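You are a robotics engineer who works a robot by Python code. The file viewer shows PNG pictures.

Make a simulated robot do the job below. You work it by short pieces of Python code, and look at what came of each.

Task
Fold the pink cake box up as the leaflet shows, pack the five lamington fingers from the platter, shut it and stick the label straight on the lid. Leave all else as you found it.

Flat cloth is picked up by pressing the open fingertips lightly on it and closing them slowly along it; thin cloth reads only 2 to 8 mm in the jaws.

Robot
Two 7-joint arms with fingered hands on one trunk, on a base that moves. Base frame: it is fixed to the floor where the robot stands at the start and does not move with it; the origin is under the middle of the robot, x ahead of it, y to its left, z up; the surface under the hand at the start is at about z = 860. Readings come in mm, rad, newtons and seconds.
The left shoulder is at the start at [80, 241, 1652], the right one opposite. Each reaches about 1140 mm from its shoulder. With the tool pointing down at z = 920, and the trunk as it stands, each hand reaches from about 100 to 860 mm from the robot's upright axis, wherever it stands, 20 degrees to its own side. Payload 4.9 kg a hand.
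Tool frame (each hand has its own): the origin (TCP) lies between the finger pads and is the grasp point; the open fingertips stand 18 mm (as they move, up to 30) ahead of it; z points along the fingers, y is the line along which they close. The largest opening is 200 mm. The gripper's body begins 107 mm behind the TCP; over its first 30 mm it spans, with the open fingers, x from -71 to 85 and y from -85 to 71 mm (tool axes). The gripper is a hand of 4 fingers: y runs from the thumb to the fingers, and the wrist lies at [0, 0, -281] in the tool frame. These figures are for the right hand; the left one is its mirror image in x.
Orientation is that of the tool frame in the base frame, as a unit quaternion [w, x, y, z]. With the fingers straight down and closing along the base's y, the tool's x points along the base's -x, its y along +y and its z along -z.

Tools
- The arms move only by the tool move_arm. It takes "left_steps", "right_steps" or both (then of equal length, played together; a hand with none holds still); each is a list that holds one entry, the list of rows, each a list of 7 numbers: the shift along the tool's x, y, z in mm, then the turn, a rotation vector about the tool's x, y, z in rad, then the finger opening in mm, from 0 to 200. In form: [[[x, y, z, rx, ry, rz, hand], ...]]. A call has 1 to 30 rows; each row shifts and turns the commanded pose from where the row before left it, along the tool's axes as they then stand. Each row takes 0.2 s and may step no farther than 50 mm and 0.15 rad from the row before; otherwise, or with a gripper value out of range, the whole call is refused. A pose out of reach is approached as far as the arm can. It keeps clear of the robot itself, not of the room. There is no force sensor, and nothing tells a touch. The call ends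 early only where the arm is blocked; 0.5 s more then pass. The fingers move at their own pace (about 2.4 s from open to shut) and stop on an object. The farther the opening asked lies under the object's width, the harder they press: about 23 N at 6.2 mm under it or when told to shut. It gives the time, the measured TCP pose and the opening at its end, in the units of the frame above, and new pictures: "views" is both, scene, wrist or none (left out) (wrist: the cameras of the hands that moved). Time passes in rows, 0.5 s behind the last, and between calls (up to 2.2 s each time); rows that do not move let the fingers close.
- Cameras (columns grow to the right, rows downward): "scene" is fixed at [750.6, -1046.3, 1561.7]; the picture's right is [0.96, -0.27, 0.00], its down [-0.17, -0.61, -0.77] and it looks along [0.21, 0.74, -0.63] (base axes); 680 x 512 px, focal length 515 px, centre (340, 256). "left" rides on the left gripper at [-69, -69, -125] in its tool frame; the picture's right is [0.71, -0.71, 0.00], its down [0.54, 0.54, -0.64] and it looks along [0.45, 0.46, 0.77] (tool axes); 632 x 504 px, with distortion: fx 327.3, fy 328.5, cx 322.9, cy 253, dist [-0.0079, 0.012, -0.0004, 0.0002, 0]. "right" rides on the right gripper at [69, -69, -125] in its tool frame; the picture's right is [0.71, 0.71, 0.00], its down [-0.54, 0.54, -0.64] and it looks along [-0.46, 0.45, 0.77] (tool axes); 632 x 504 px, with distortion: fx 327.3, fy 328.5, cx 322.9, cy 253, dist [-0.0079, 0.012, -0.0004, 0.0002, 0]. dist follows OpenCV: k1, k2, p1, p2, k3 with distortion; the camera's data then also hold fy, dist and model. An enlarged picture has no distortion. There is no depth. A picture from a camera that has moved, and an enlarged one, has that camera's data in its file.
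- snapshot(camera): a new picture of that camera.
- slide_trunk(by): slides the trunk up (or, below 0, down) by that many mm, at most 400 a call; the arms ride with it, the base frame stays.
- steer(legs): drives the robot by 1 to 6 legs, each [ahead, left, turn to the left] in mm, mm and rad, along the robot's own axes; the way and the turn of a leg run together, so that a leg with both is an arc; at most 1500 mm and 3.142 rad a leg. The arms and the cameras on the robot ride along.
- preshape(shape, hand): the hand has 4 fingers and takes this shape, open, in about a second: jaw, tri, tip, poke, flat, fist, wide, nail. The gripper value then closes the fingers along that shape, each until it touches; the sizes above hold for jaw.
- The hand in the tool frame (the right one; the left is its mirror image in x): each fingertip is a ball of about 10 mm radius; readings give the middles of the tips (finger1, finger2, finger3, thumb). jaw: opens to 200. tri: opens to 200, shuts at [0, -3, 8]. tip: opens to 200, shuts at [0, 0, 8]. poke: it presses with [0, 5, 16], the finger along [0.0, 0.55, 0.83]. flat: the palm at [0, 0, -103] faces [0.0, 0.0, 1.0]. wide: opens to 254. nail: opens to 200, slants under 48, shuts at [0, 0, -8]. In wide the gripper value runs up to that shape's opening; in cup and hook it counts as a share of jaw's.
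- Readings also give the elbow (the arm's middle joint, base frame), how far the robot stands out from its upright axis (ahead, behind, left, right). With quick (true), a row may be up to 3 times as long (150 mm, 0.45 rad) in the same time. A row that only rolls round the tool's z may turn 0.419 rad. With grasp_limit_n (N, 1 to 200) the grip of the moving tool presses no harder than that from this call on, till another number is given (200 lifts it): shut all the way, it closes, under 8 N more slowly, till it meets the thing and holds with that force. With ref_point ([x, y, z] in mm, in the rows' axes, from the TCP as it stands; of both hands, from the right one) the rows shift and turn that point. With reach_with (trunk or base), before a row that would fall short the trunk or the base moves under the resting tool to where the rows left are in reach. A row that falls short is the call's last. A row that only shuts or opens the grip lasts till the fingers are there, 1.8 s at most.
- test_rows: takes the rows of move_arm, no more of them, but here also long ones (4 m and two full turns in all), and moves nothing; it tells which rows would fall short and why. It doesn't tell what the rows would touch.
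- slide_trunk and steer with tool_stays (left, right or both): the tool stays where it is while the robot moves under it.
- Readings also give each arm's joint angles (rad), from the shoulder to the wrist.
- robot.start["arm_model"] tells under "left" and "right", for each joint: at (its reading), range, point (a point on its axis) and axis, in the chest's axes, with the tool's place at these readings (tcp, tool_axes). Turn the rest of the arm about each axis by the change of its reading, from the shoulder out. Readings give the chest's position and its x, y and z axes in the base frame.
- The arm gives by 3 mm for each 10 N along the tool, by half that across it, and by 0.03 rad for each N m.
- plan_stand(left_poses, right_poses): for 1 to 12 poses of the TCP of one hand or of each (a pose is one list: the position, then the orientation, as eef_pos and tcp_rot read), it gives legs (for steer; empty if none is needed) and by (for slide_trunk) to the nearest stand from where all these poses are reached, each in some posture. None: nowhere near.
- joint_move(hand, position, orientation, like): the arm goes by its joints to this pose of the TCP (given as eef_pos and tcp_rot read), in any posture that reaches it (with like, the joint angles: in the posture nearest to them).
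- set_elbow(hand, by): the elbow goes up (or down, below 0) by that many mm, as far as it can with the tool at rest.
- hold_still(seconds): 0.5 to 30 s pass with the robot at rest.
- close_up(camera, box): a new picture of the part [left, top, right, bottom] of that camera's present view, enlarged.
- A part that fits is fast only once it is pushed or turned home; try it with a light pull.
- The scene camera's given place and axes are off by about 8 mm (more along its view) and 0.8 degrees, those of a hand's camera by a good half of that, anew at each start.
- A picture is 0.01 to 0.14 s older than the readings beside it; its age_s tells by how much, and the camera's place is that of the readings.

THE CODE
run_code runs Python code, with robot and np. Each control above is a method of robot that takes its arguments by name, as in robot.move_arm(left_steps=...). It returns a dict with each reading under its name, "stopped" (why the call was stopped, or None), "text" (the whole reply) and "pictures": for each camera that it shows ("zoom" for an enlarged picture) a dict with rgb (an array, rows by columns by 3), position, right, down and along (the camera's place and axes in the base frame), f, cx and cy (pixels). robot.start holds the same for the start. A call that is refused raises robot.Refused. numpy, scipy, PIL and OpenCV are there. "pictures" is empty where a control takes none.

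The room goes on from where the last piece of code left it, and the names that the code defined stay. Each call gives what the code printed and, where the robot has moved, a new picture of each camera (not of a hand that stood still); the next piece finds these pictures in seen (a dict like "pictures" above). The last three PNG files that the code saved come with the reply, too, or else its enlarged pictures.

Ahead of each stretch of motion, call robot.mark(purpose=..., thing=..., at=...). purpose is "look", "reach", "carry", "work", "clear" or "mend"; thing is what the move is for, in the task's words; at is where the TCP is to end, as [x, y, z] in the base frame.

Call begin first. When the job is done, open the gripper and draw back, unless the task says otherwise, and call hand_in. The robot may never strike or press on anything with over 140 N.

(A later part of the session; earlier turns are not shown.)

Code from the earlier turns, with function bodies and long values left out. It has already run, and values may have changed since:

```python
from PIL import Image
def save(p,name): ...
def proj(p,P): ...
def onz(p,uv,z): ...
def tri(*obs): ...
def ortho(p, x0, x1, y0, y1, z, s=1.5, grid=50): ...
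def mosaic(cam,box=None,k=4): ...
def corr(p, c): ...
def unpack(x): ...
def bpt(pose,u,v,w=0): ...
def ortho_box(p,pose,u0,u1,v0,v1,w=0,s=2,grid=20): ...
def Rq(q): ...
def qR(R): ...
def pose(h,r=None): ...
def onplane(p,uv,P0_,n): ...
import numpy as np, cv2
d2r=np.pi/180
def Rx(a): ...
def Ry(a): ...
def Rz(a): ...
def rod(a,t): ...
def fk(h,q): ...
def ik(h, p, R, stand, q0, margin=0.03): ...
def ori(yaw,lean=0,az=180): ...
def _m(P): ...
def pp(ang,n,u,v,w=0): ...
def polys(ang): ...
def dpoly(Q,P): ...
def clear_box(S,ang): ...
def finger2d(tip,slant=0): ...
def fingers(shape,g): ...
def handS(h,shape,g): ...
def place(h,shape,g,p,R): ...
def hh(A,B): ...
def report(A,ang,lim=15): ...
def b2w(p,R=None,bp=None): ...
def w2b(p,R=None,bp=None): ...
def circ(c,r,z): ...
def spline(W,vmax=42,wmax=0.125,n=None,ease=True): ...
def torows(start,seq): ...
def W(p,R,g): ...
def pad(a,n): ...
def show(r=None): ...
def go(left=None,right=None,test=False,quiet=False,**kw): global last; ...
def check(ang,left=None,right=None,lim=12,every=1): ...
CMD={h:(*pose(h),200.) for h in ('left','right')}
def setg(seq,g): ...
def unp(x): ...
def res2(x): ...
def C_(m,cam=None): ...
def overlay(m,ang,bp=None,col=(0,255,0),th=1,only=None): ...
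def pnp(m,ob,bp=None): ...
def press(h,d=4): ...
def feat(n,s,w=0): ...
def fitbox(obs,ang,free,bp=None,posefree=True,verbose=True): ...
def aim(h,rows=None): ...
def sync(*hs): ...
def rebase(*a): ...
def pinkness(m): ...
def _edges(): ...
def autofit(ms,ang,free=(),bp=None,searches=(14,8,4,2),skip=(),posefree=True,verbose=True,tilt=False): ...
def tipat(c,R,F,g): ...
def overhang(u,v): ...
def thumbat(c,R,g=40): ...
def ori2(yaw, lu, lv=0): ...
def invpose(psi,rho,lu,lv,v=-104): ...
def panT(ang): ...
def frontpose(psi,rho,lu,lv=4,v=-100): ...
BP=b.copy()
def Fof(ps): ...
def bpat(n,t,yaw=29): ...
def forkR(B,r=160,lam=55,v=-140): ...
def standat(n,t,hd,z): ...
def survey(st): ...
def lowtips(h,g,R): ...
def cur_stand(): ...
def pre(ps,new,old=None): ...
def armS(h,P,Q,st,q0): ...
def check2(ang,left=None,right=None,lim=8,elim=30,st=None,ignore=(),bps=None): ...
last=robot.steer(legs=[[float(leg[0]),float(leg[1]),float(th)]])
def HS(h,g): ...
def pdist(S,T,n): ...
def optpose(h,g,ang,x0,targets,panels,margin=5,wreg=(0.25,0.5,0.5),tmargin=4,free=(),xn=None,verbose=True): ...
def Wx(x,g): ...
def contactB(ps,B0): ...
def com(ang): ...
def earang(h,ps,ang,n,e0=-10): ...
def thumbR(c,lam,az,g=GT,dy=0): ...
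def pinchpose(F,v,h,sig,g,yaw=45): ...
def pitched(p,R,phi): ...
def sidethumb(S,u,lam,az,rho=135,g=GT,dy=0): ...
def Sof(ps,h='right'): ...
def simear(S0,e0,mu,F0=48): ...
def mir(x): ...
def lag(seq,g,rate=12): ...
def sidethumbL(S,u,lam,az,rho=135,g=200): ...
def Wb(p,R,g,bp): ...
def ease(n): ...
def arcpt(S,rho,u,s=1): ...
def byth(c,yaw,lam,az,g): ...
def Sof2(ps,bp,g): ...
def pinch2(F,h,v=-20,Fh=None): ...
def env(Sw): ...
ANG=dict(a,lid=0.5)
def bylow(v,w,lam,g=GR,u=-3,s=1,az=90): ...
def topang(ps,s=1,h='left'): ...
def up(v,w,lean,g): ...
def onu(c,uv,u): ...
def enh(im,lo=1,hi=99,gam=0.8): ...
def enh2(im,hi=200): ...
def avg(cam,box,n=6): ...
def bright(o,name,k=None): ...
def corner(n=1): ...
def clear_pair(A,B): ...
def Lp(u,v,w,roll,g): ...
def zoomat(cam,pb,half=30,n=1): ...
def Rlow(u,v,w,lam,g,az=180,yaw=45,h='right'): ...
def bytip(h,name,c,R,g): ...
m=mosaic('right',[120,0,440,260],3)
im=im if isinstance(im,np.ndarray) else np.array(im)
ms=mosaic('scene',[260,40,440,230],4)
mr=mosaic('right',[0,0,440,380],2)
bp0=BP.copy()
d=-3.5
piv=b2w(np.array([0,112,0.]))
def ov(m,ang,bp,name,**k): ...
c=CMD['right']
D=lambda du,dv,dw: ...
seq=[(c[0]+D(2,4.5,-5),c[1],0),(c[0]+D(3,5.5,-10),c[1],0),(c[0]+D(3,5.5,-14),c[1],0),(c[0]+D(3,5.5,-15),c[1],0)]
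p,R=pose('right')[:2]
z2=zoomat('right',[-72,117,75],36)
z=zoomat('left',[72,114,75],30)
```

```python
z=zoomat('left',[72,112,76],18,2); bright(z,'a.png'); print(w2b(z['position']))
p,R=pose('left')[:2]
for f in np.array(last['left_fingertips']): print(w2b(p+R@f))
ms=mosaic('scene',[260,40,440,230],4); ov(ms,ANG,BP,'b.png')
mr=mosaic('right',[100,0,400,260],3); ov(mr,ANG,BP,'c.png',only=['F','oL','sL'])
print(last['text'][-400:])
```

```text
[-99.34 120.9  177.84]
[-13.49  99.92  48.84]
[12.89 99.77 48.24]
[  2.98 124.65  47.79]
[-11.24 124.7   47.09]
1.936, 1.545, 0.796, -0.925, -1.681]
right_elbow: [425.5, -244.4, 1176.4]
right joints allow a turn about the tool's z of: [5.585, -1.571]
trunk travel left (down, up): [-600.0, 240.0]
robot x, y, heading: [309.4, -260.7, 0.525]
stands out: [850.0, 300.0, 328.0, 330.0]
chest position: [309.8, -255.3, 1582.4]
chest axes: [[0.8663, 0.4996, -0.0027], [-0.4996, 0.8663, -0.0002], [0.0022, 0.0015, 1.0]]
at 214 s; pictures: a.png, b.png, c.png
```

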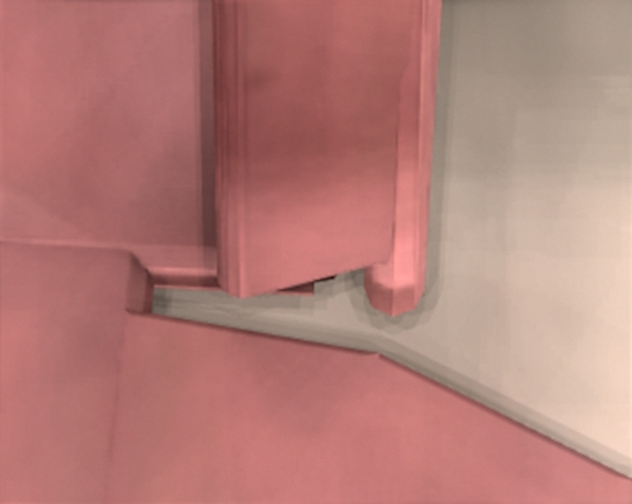

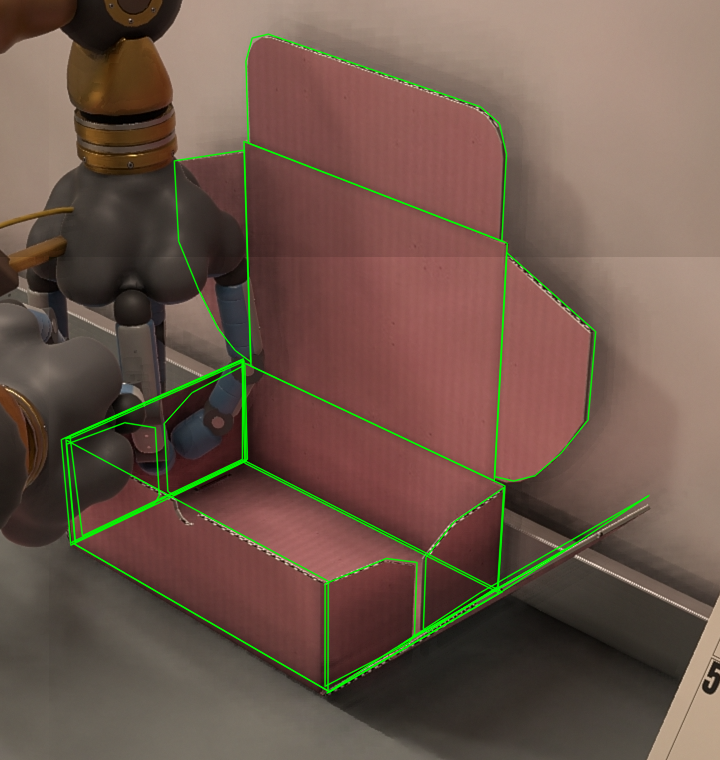

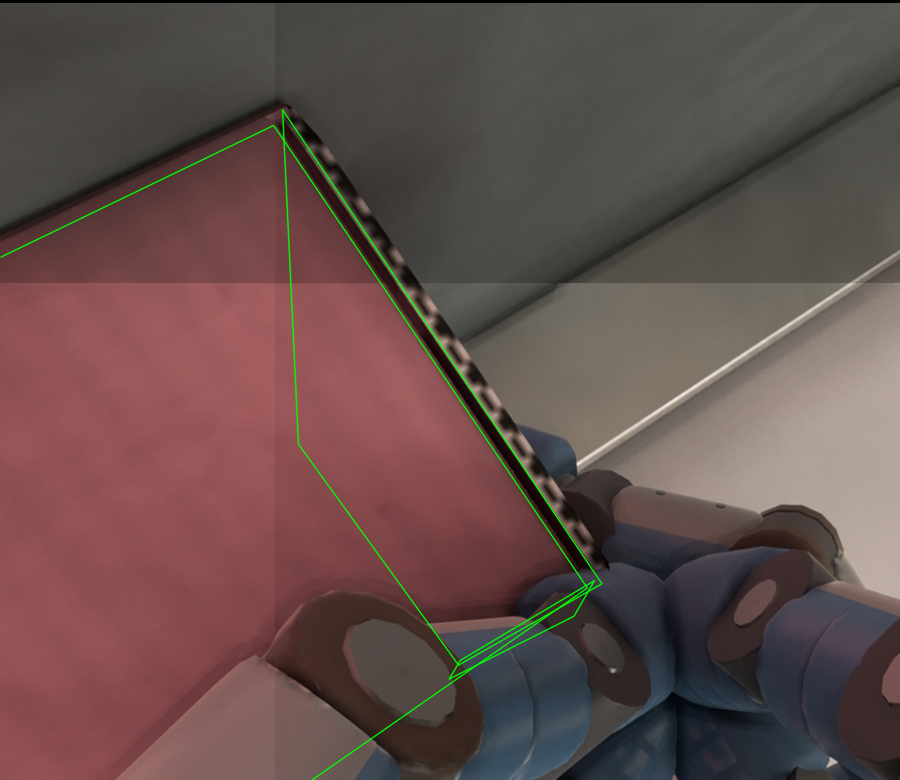

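```python
c=CMD['right']
seq=[(c[0]+D(0,-1.5,6.5),c[1],0),(c[0]+D(1,-5.5,6.5),c[1],0),(c[0]+D(1,-5.5,1),c[1],0),(c[0]+D(1,-5.5,-1.5),c[1],0),(c[0]+D(1,-5.5,-1.5),c[1],0)]
robot.mark(purpose='work',thing='top of the left side wall: press its tabs into the slots',at=seq[-1][0].tolist())
r=go(right=seq)
p,R=pose('right')[:2]
for f in np.array(last['right_fingertips']): print(w2b(p+R@f))
z=zoomat('left',[72,112,76],18,2); bright(z,'a.png')
z2=zoomat('right',[-72,117,75],36); save(z2,'b.png')
```

```text
TEXT ["right joints allow a turn about the tool's z of: [5.585, -1.571]"]
left box [ -2.2 115.1  51.7] err [ 1.1  1.4 -0.4] rot [0.06 1.25 1.44] g 25.9 q [-0.122, 0.712, -0.401, 0.815, 0.3, -1.478, -0.372]
   tips [[-20.0, 4.1, 4.3], [-0.6, 21.8, 4.3], [8.8, -1.7, 3.9], [0.3, -12.9, 4.5]]
right box [-70.6 112.2  97.3] err [-4.5  2.1  7.7] rot [ 0.46 -0.97 -0.69] g 0.0 q [-1.607, 0.466, 1.936, 1.541, 0.806, -0.925, -1.684]
   tips [[9.8, 0.8, 9.3], [0.7, 11.9, 10.5], [-7.5, 3.3, 9.4], [-0.3, -5.6, 8.6]]
t 215.5 stopped None base [309.4, -260.6, 0.525] chest [309.8, -255.0, 1582.5]
[-70.26 125.1   93.31]
[-61.32 122.95 104.4 ]
[-58.22 113.34  98.04]
[-65.21 115.08  89.11]
at 216 s; pictures: scene, a.png, b.png
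```

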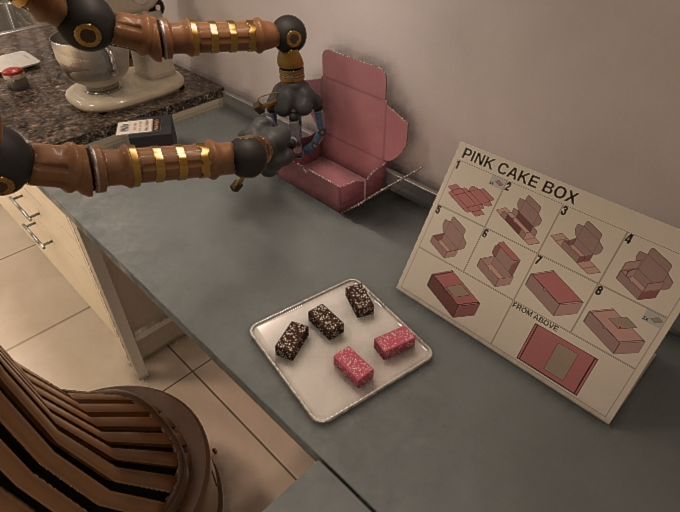

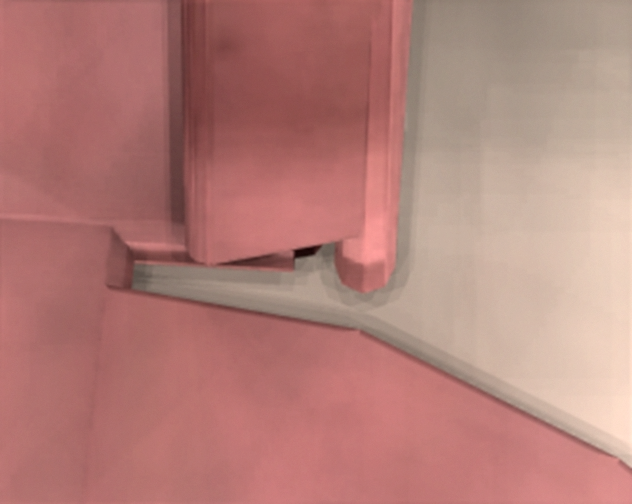

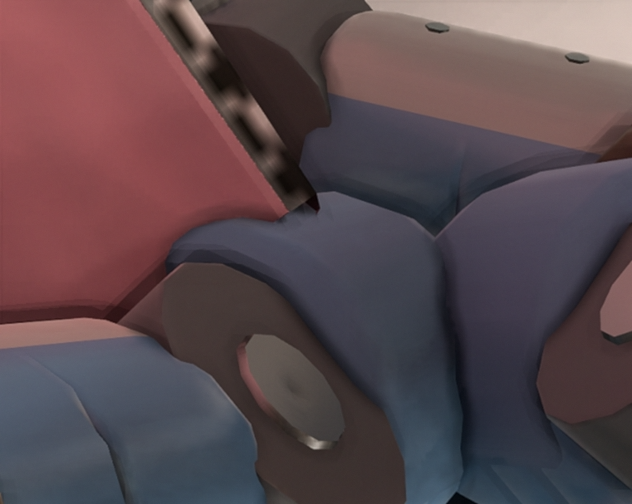

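```python
ms=mosaic('scene',[260,40,440,230],4); ov(ms,ANG,BP,'b.png')
mr=mosaic('right',[100,0,400,260],3); ov(mr,ANG,BP,'c.png',only=['F','oL','sL'])
s=robot.snapshot(camera='left')['pictures']['left']; save(s,'a.png')
```

```text
at 216 s; pictures: b.png, c.png, a.png
```

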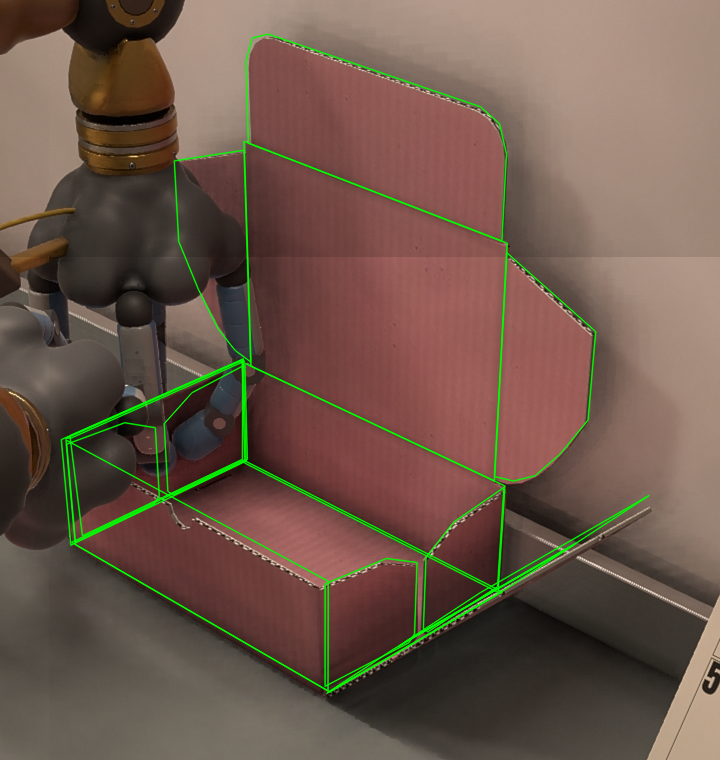

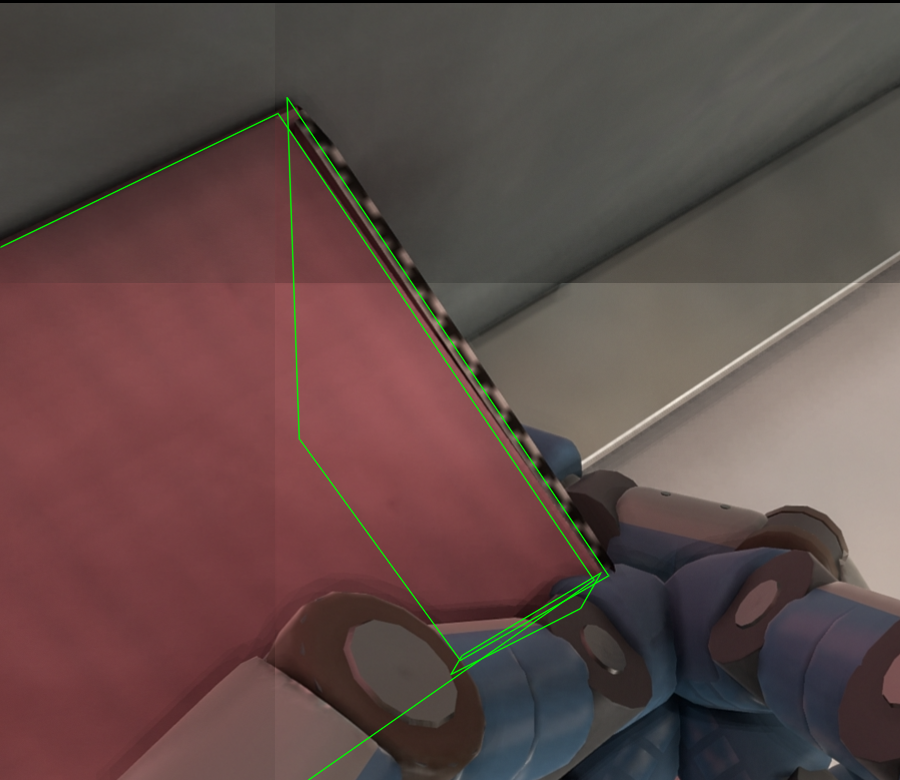

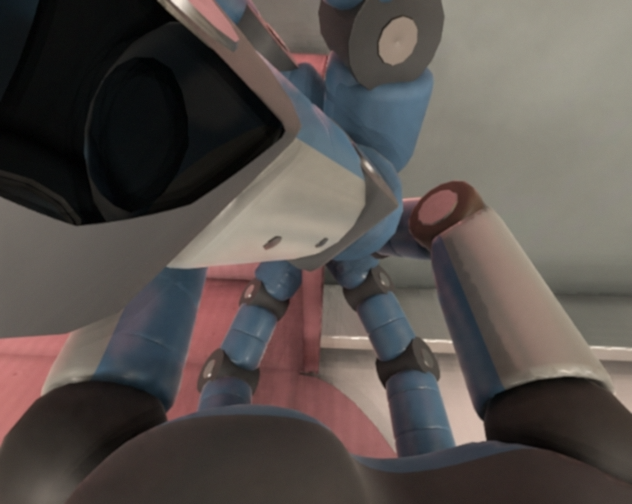

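```python
c=CMD['left']
robot.mark(purpose='work',thing='left inner wall: let its tabs sink into the slots',at=c[0].tolist())
r=go(left=[(c[0],c[1],0)]*2,grasp_limit_n=3)
for h in ('left','right'):
    p,R=pose(h)[:2]
    print([w2b(p+R@f).round(1).tolist() for f in np.array(last[h+'_fingertips'])])
z=zoomat('left',[72,112,76],18,2); bright(z,'a.png')
s=robot.snapshot(camera='left')['pictures']['left']; save(s,'b.png')
```

```text
TEXT ["left joints allow a turn about the tool's z of: [2.793, -3.665]"]
left box [ -2.  115.2  52.4] err [1.2 1.6 0.3] rot [-0.    1.34  1.37] g 26.3 q [-0.12, 0.712, -0.4, 0.817, 0.302, -1.48, -0.374]
   tips [[-20.8, 4.8, 3.9], [-0.6, 26.4, 5.5], [11.1, -1.6, 4.3], [0.3, -16.2, 6.5]]
right box [-70.6 112.   97. ] err [-4.4  2.   7.4] rot [ 0.21 -0.96 -0.87] g 0.0 q [-1.607, 0.468, 1.936, 1.541, 0.803, -0.923, -1.682]
   tips [[9.8, 0.8, 9.3], [0.7, 11.9, 10.5], [-7.5, 3.3, 9.4], [-0.3, -5.6, 8.6]]
t 216.4 stopped None base [309.4, -260.7, 0.525] chest [309.5, -255.0, 1582.3]
[[-13.1, 96.8, 49.5], [16.5, 96.2, 47.6], [4.5, 124.1, 47.7], [-13.5, 126.4, 45.6]]
[[-70.2, 124.9, 93.0], [-61.2, 122.8, 104.0], [-58.2, 113.2, 97.7], [-65.2, 114.9, 88.8]]
at 217 s; pictures: scene, left, a.png, b.png
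```

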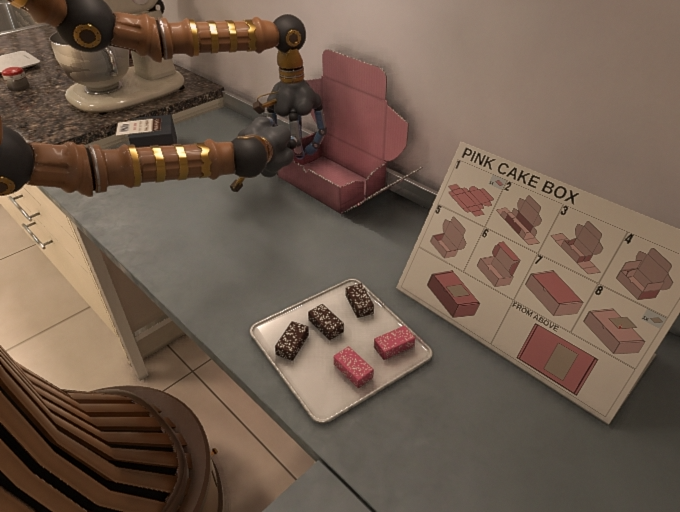

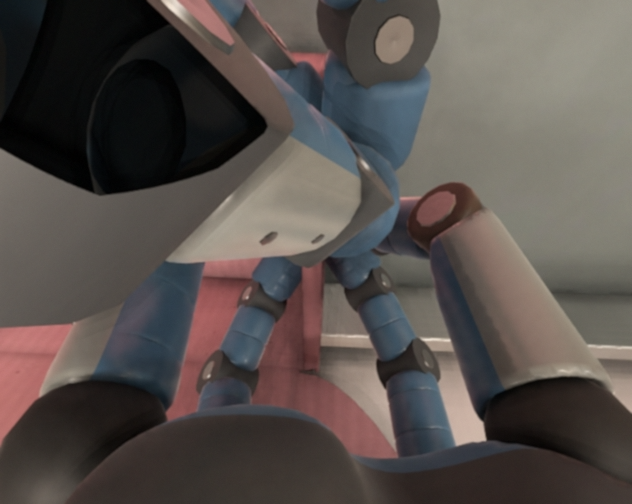

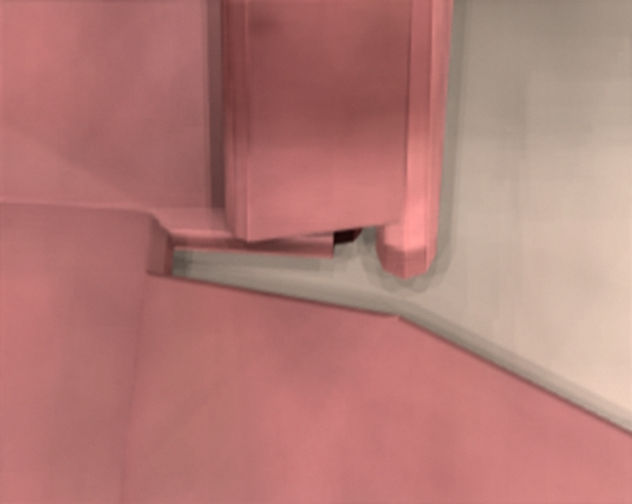

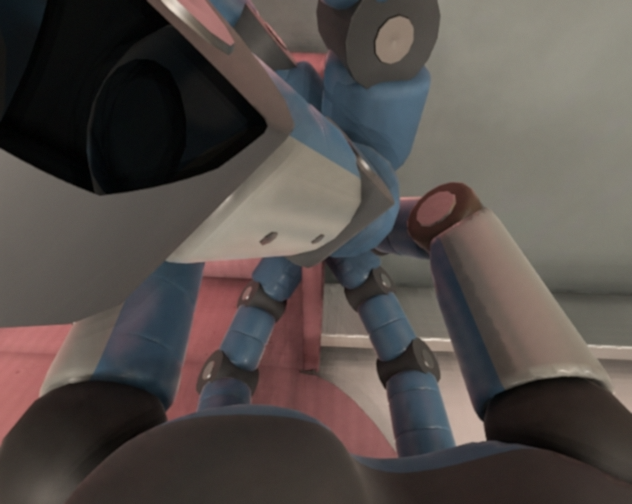

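```python
c=CMD['right']; l=CMD['left']
robot.mark(purpose='work',thing='top of the left side wall: press its tabs home',at=(c[0]+D(-2,0,-3)).tolist())
r=go(right=[(c[0]+D(-1,0,-2),c[1],0),(c[0]+D(-2,0,-3),c[1],0)],quiet=True)
z=zoomat('left',[72,112,76],18,2); bright(z,'a.png')
r=go(left=[(l[0],l[1],40),(l[0],l[1],44)])
for h in ('left','right'):
    p,R=pose(h)[:2]
    print([w2b(p+R@f).round(1).tolist() for f in np.array(last[h+'_fingertips'])])
z=zoomat('left',[72,112,76],18,2); bright(z,'b.png')
z=zoomat('left',[60,106,30],50,2); bright(z,'c.png')
```

```text
TEXT ["right joints allow a turn about the tool's z of: [5.585, -1.571]"]
TEXT ["left joints allow a turn about the tool's z of: [2.793, -3.665]"]
left box [  0.1 115.7  51.5] err [ 2.8  3.1 -0.6] rot [-0.12  1.11  1.44] g 44.5 q [-0.12, 0.714, -0.4, 0.815, 0.304, -1.477, -0.374]
   tips [[-33.2, 0.7, 8.7], [-0.1, 31.5, 6.7], [32.8, 0.4, 8.1], [0.2, -32.1, 8.1]]
right box [-74.1 110.8  94.8] err [-5.1  0.2  8.2] rot [ 0.23 -0.9  -0.96] g 0.0 q [-1.62, 0.468, 1.95, 1.545, 0.805, -0.923, -1.684]
   tips [[10.0, 2.9, 8.8], [0.4, 13.0, 10.6], [-7.7, 4.4, 9.5], [0.2, -5.5, 8.1]]
t 219.7 stopped None base [309.4, -260.7, 0.525] chest [309.7, -255.9, 1582.6]
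[[-22.5, 91.0, 44.2], [22.7, 93.5, 45.7], [23.1, 138.6, 42.2], [-22.9, 137.8, 42.5]]
[[-73.8, 124.3, 92.9], [-64.3, 121.8, 102.9], [-61.3, 112.2, 96.5], [-69.4, 113.8, 86.8]]
at 220 s; pictures: scene, left, a.png, b.png, c.png
```

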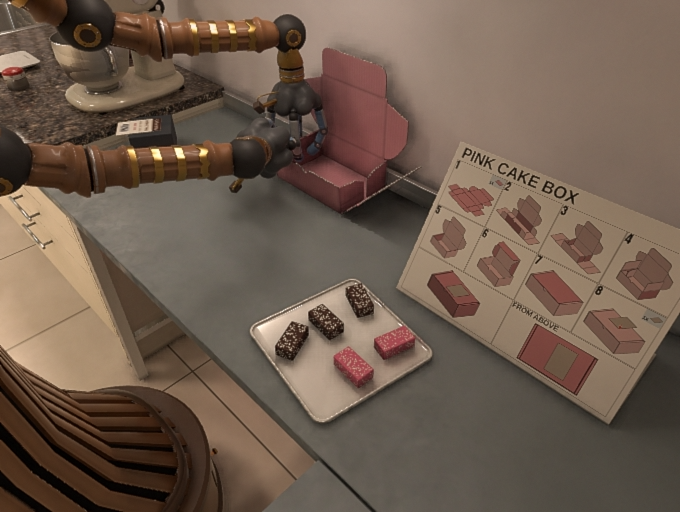

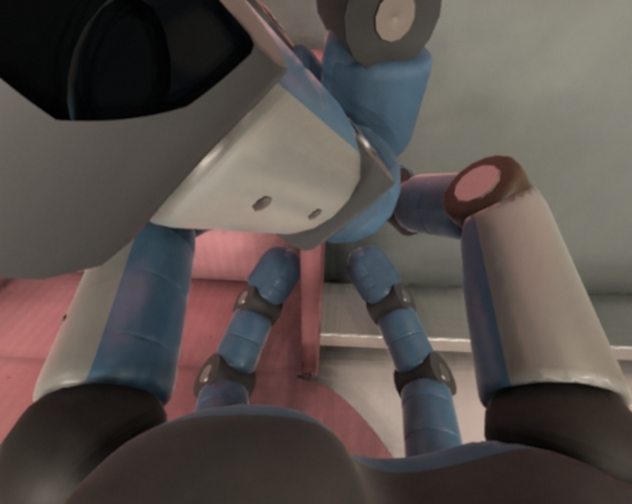

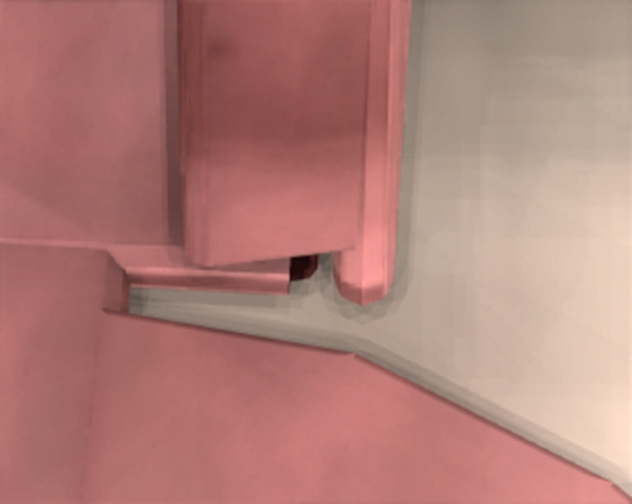

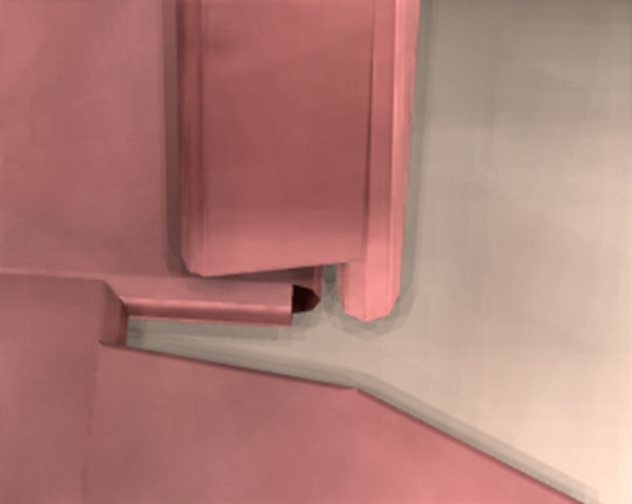

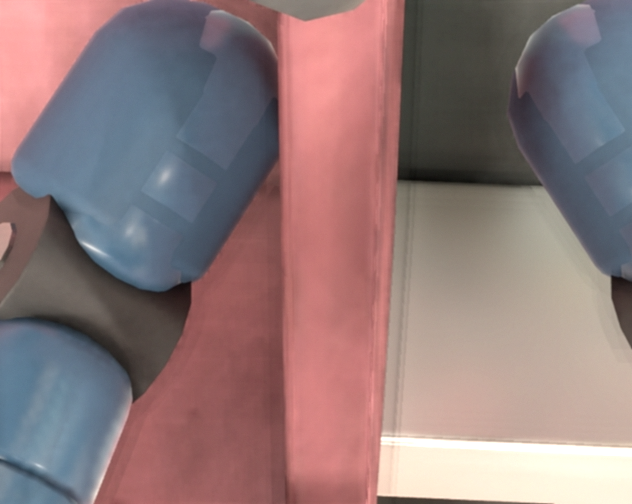

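```python
z=zoomat('scene',[10,105,30],36,4); bright(z,'a.png')
ms=mosaic('scene',[260,40,440,230],4); ov(ms,ANG,BP,'b.png')
z=zoomat('left',[40,104,0],22,3); bright(z,'c.png')
```

```text
at 220 s; pictures: a.png, b.png, c.png
```

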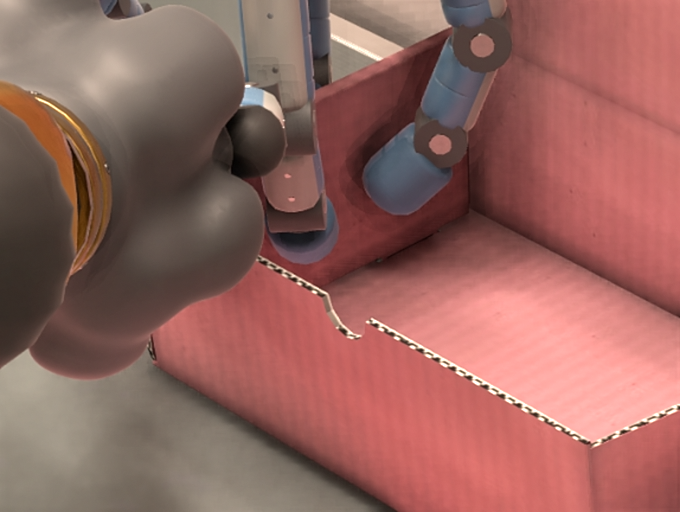

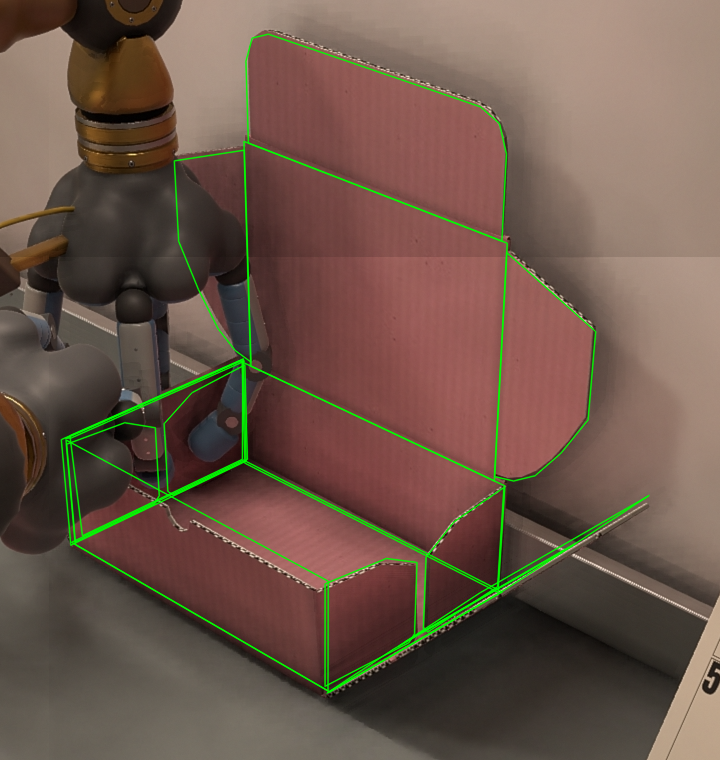

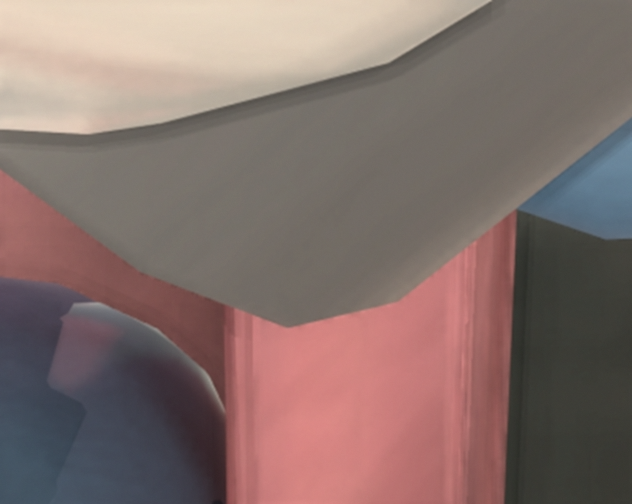

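```python
c=CMD['right']
seq=[(c[0]+D(-3,0,6),c[1],0),(c[0]+D(-6,-2,13),c[1],0),(c[0]+D(-16,-12,18),c[1],0)]
robot.mark(purpose='clear',thing='top of the left side wall',at=seq[-1][0].tolist())
r=go(right=seq)
z=zoomat('left',[72,112,76],18,2); bright(z,'a.png')
z2=zoomat('right',[-72,115,75],26); save(z2,'b.png')
z=zoomat('scene',[10,105,30],36,4); bright(z,'c.png')
```

```text
TEXT ["right joints allow a turn about the tool's z of: [5.585, -1.396]"]
left box [ -4.1 113.3  51.8] err [ 0.3 -1.1 -0.3] rot [-0.1   0.51  0.4 ] g 44.9 q [-0.11, 0.691, -0.405, 0.86, 0.3, -1.489, -0.386]
   tips [[-36.0, -6.5, 8.5], [-0.1, 31.5, 6.7], [32.8, 0.4, 8.1], [0.2, -32.1, 8.1]]
right box [-87.   96.9 103.4] err [-1.5 -0.  -1.2] rot [ 0.15 -0.33 -0.32] g 0.0 q [-1.644, 0.501, 2.026, 1.613, 0.782, -1.007, -1.688]
   tips [[10.0, 1.2, 9.0], [1.0, 10.9, 8.4], [-7.6, 2.6, 9.2], [0.5, -8.6, 8.9]]
t 220.8 stopped None base [309.4, -260.7, 0.525] chest [310.1, -254.4, 1580.6]
at 221 s; pictures: scene, right, a.png, b.png, c.png
```

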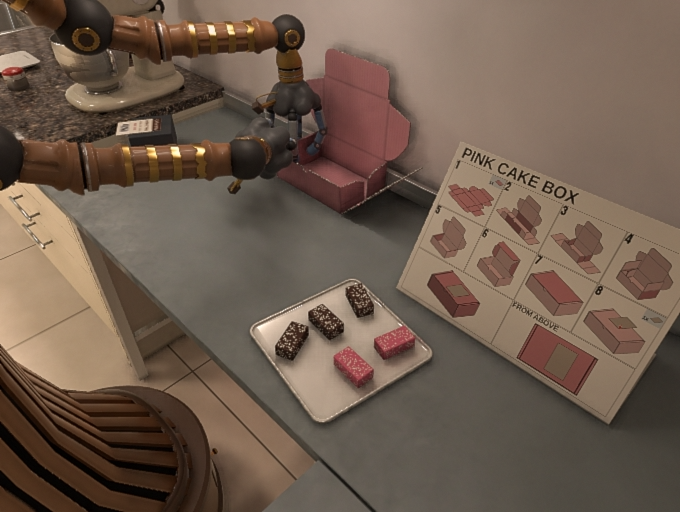

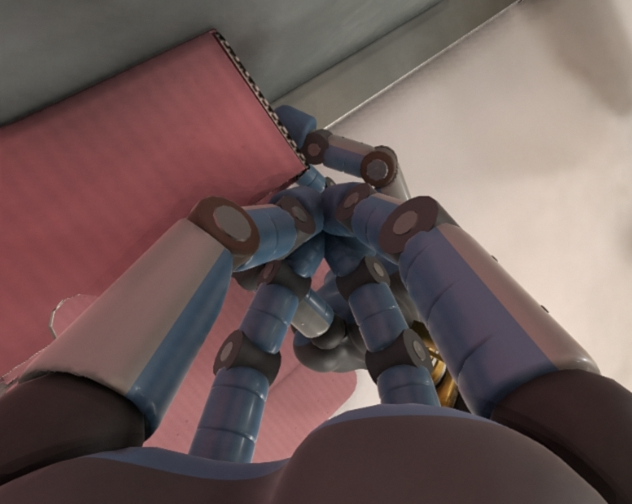

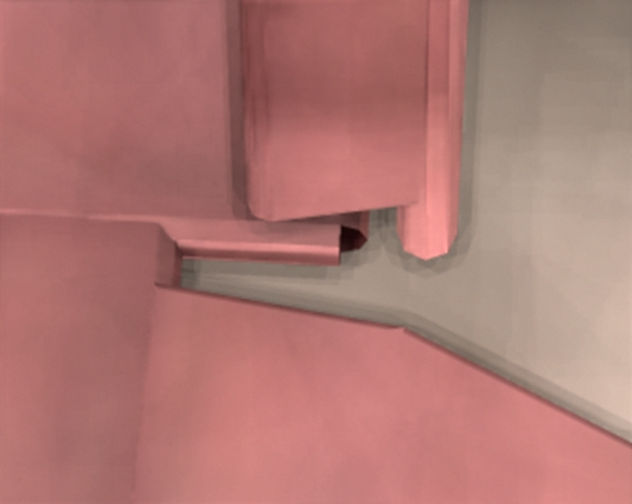

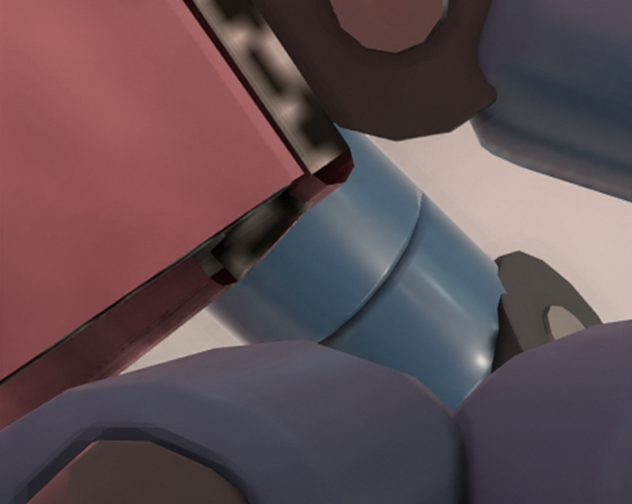

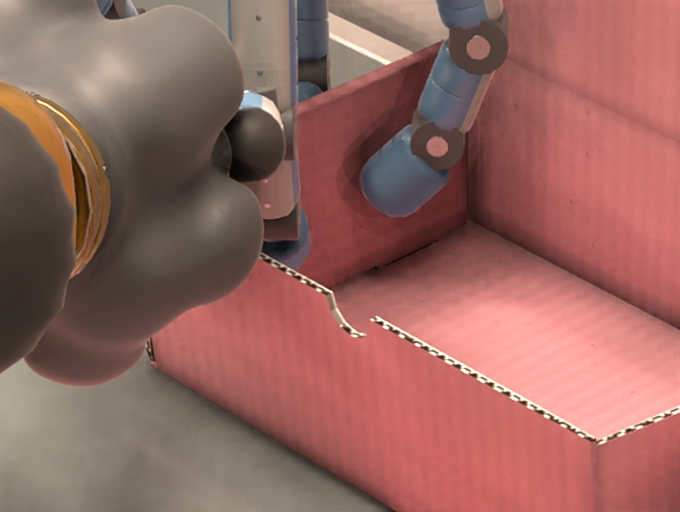

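```python
z=zoomat('left',[40,110,76],60,2); bright(z,'a.png')
p,R=pose('left')[:2]
im=np.array(Image.open('a.png'))
for f in np.array(last['left_fingertips']):
    c=p+R@f; x,y=proj(z,c); rr=10*z['f']/((c-z['position'])@z['along']); cv2.circle(im,(int(x),int(y)),int(rr),(255,255,0),1)
for v in (105,110,115,120):
    a=proj(z,b2w(np.array([0,v,76.]))); b=proj(z,b2w(np.array([73,v,76.]))); cv2.line(im,tuple(map(int,a)),tuple(map(int,b)),(0,255,0),1)
Image.fromarray(im).save('a.png')
ms=mosaic('scene',[260,40,440,230],4); ov(ms,ANG,BP,'b.png')
```

```text
at 221 s; pictures: a.png, b.png
```

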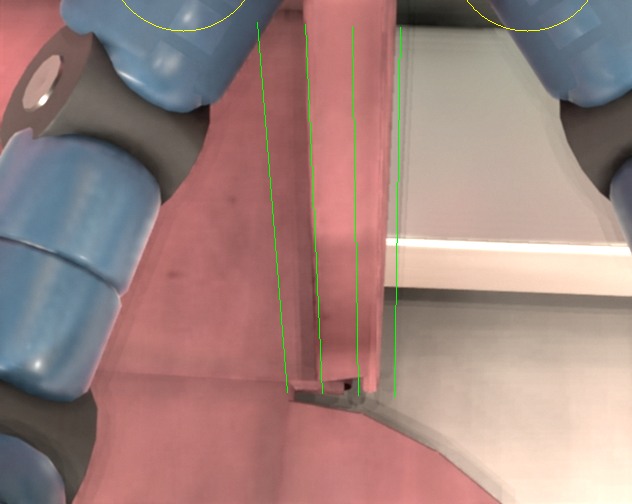

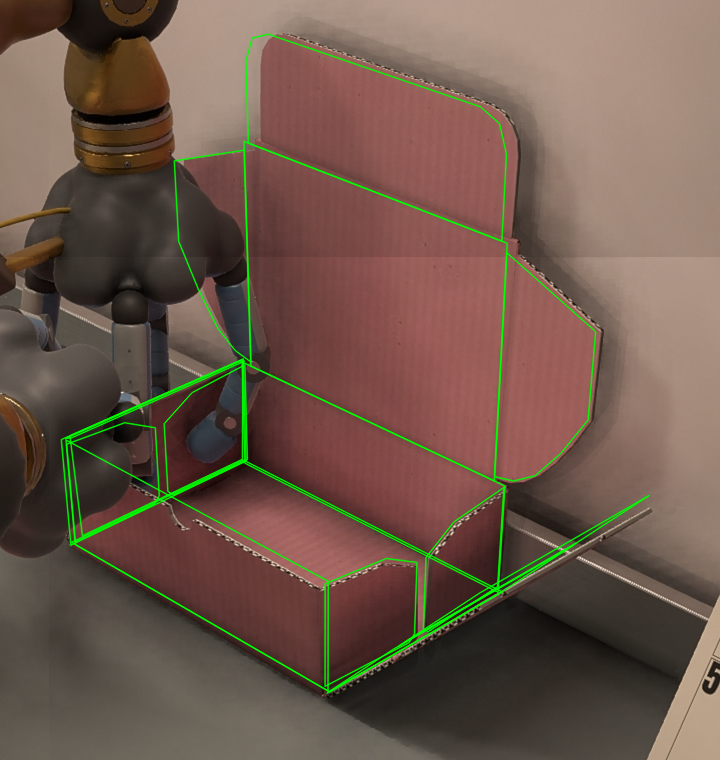

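```python
ANG.update(F=87,B=87,sL=79,iL=101,lid=0,oR=45)
wl=[CMD['left'],Lp(-3.5,114,78,0,42),Lp(-3,109,103,0,40),Lp(-2,92,106,0,40),Lp(-2,88.3,96,0,40)]
seqL=spline(wl,vmax=26,n=7)+[Lp(-2,88.3,89,0,40),Lp(-2,88.3,85,0,40),Lp(-2,88.3,84.5,0,40)]
wr=[CMD['right'],Wb([-125,55,108],ori(47,66,228),10,BP),Wb([-185,-40,125],ori(45,62,250),40,BP),Wb([-205,-130,135],ori(45,60,268),65,BP)]
seqR=spline(wr,vmax=42,n=10)
check2(ANG,left=seqL,right=seqR,lim=3,elim=25)
for s in seqL: print(w2b(s[0]))
go(left=seqL,right=seqR,test=True)
```

```text
0 hh (15.4, 'f1_1', 'tip3')
6 L sL:0.6/tip3 iL:0.6/tip3
7 L eFL:2.0/tip4 oL:-1.3/tip3 sL:-6.2/tip3 iL:-6.2/tip3
8 L eBL:0.2/tip3 eFL:-1.3/tip4 oL:-3.1/tip3 sL:-9.5/tip3 iL:-9.5/tip3
9 L eBL:-0.2/tip3 eFL:-1.7/tip4 oL:-3.2/tip3 sL:-9.7/tip3 iL:-9.7/tip3
rows 10
[ -3.81 114.37  58.56]
[ -3.65 114.18  70.6 ]
[ -3.38 113.49  85.52]
[ -3.13 110.47 100.64]
[ -2.38  99.7  105.27]
[ -1.97  90.04 103.85]
[-2.  88.3 96. ]
[-2.  88.3 89. ]
[-2.  88.3 85. ]
[-2.  88.3 84.5]
every row is in reach
left fingertips at the last pose, as now bent (base frame): [[966.0, 91.0, 938.0], [1012.0, 116.0, 938.0], [990.0, 155.0, 938.0], [951.0, 133.0, 939.0]]
right fingertips at the last pose, as now bent (base frame): [[900.0, -158.0, 999.0], [912.0, -152.0, 1000.0], [915.0, -157.0, 989.0], [904.0, -164.0, 987.0]]
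at 221 s; pictures: scene
```

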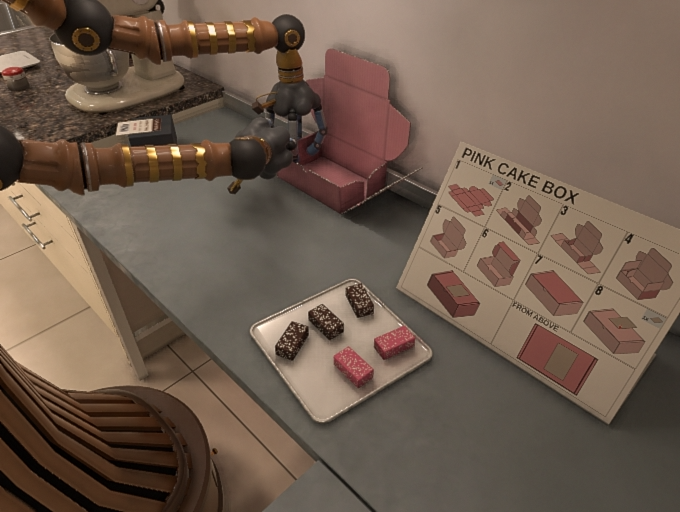

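```python
wl[-1]=Lp(-2,88.3,98,0,40)
seqL=spline(wl,vmax=26,n=8); seqR=spline(wr,vmax=42,n=8)
robot.mark(purpose='reach',thing='top of the left side wall of the pink cake box',at=seqL[-1][0].tolist())
r=go(left=seqL,right=seqR,grasp_limit_n=200)
p,R=pose('left')[:2]
print([w2b(p+R@f).round(1).tolist() for f in np.array(last['left_fingertips'])])
z=zoomat('left',[-10,108,76],85,1); bright(z,'a.png')
im=np.array(Image.open('a.png'))
for f in np.array(last['left_fingertips']):
    c=p+R@f; x,y=proj(z,c); rr=10*z['f']/((c-z['position'])@z['along']); cv2.circle(im,(int(x),int(y)),int(rr),(255,255,0),1)
for v in (105,110,115):
    a=proj(z,b2w(np.array([-73,v,76.]))); b=proj(z,b2w(np.array([73,v,76.]))); cv2.line(im,tuple(map(int,a)),tuple(map(int,b)),(0,255,0),1)
Image.fromarray(im).save('a.png')
z=zoomat('left',[-50,110,30],50,2); bright(z,'b.png')
```

```text
TEXT ["left joints allow a turn about the tool's z of: [2.793, -3.665]", "right joints allow a turn about the tool's z of: [3.84, -2.094]"]
left box [-1.9 88.4 98.1] err [0.1 0.1 0.1] rot [-0.46  0.23 -0.07] g 40.8 q [-0.15, 0.73, -0.414, 0.908, 0.279, -1.592, -0.323]
   tips [[-29.5, 0.0, 8.2], [-0.4, 29.9, 8.4], [29.8, -0.1, 8.0], [0.6, -29.7, 8.2]]
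right box [-203.6 -129.2  135.9] err [0.8 1.4 0.9] rot [ 0.28  0.08 -0.25] g 64.8 q [-1.688, -0.429, 1.721, 1.499, 1.477, -1.564, -0.826]
   tips [[41.9, 0.4, 8.0], [0.1, 42.3, 8.0], [-42.2, 0.3, 8.2], [-0.1, -42.1, 7.7]]
t 223.9 stopped None base [309.4, -260.6, 0.525] chest [313.6, -257.1, 1582.3]
[[-22.8, 67.5, 90.2], [18.9, 66.9, 89.7], [19.1, 109.4, 89.9], [-22.5, 109.8, 90.0]]
at 224 s; pictures: scene, right, left, a.png, b.png
```

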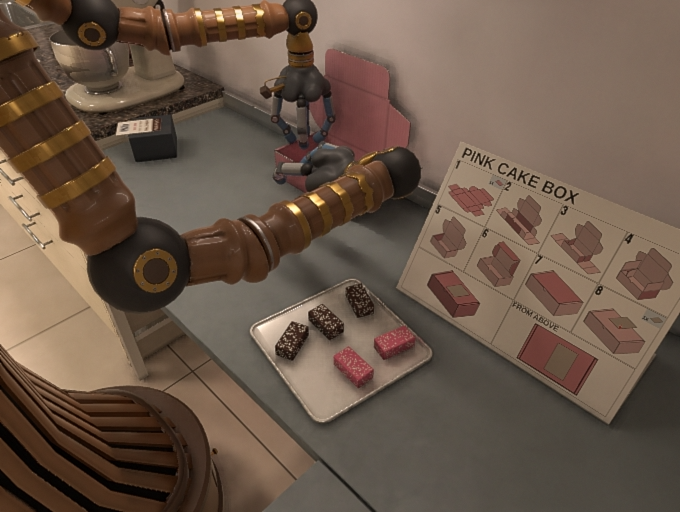

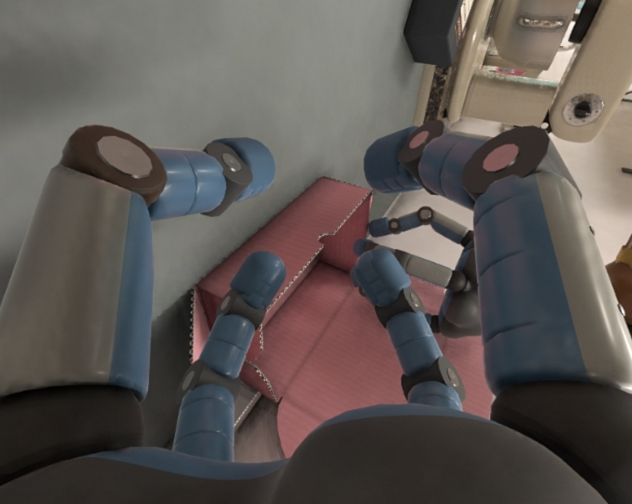

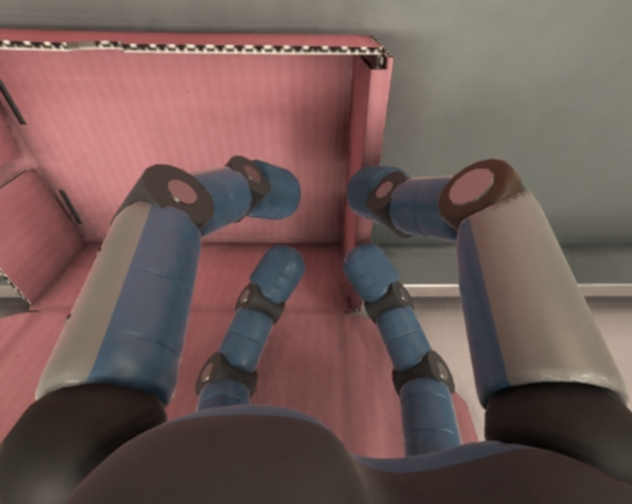

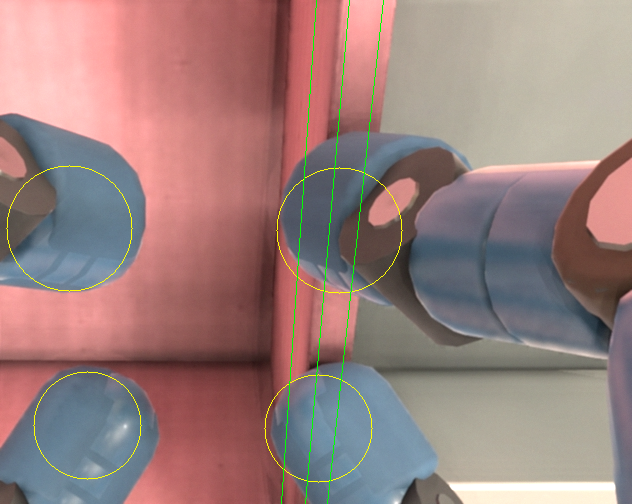

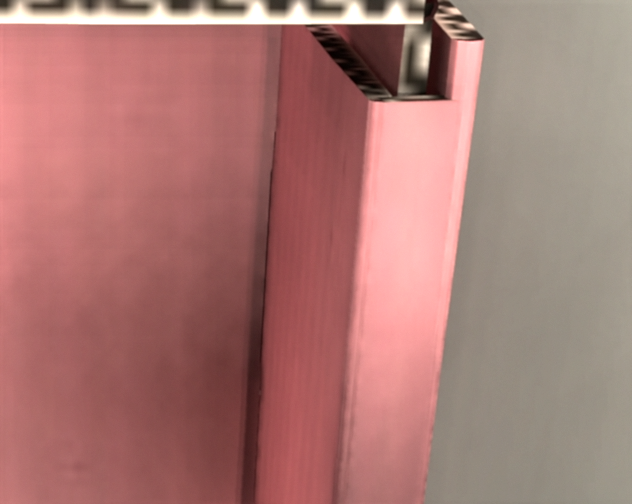

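```python
seqL=[Lp(-2,86.5,94,0,40),Lp(-2,86.5,88,0,40),Lp(-2,86.5,84.5,0,40),Lp(-2,86.5,84,0,40)]
robot.mark(purpose='work',thing='top of the left side wall: press its tabs home',at=seqL[-1][0].tolist())
r=go(left=seqL)
p,R=pose('left')[:2]
print([w2b(p+R@f).round(1).tolist() for f in np.array(last['left_fingertips'])])
z=zoomat('left',[-72,110,76],18,2); bright(z,'a.png')
z=zoomat('left',[72,110,76],18,2); bright(z,'b.png')
z=zoomat('right',[-72,112,76],10,2); bright(z,'c.png')
```

```text
TEXT ["left joints allow a turn about the tool's z of: [2.793, -3.491]"]
left box [-1.8 86.6 95.5] err [ 0.1  0.2 11.5] rot [0.2  0.87 0.09] g 42.9 q [-0.166, 0.752, -0.415, 0.855, 0.274, -1.574, -0.319]
   tips [[-29.5, 0.0, 8.2], [-0.4, 29.9, 8.4], [30.3, 0.3, 7.1], [-0.3, -29.5, 7.3]]
right box [-204.8 -129.9  134.9] err [ 0.1  0.2 -0.1] rot [ 0.35  0.11 -0.38] g 64.8 q [-1.696, -0.433, 1.724, 1.491, 1.48, -1.56, -0.829]
   tips [[41.9, 0.4, 8.0], [0.1, 42.3, 8.0], [-42.2, 0.3, 8.2], [-0.1, -42.1, 7.7]]
t 225.0 stopped None base [309.3, -260.7, 0.525] chest [309.6, -259.1, 1581.8]
[[-22.7, 65.8, 87.4], [19.0, 65.3, 86.7], [19.7, 107.9, 88.4], [-23.0, 107.3, 88.7]]
at 225 s; pictures: scene, left, a.png, b.png, c.png
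```

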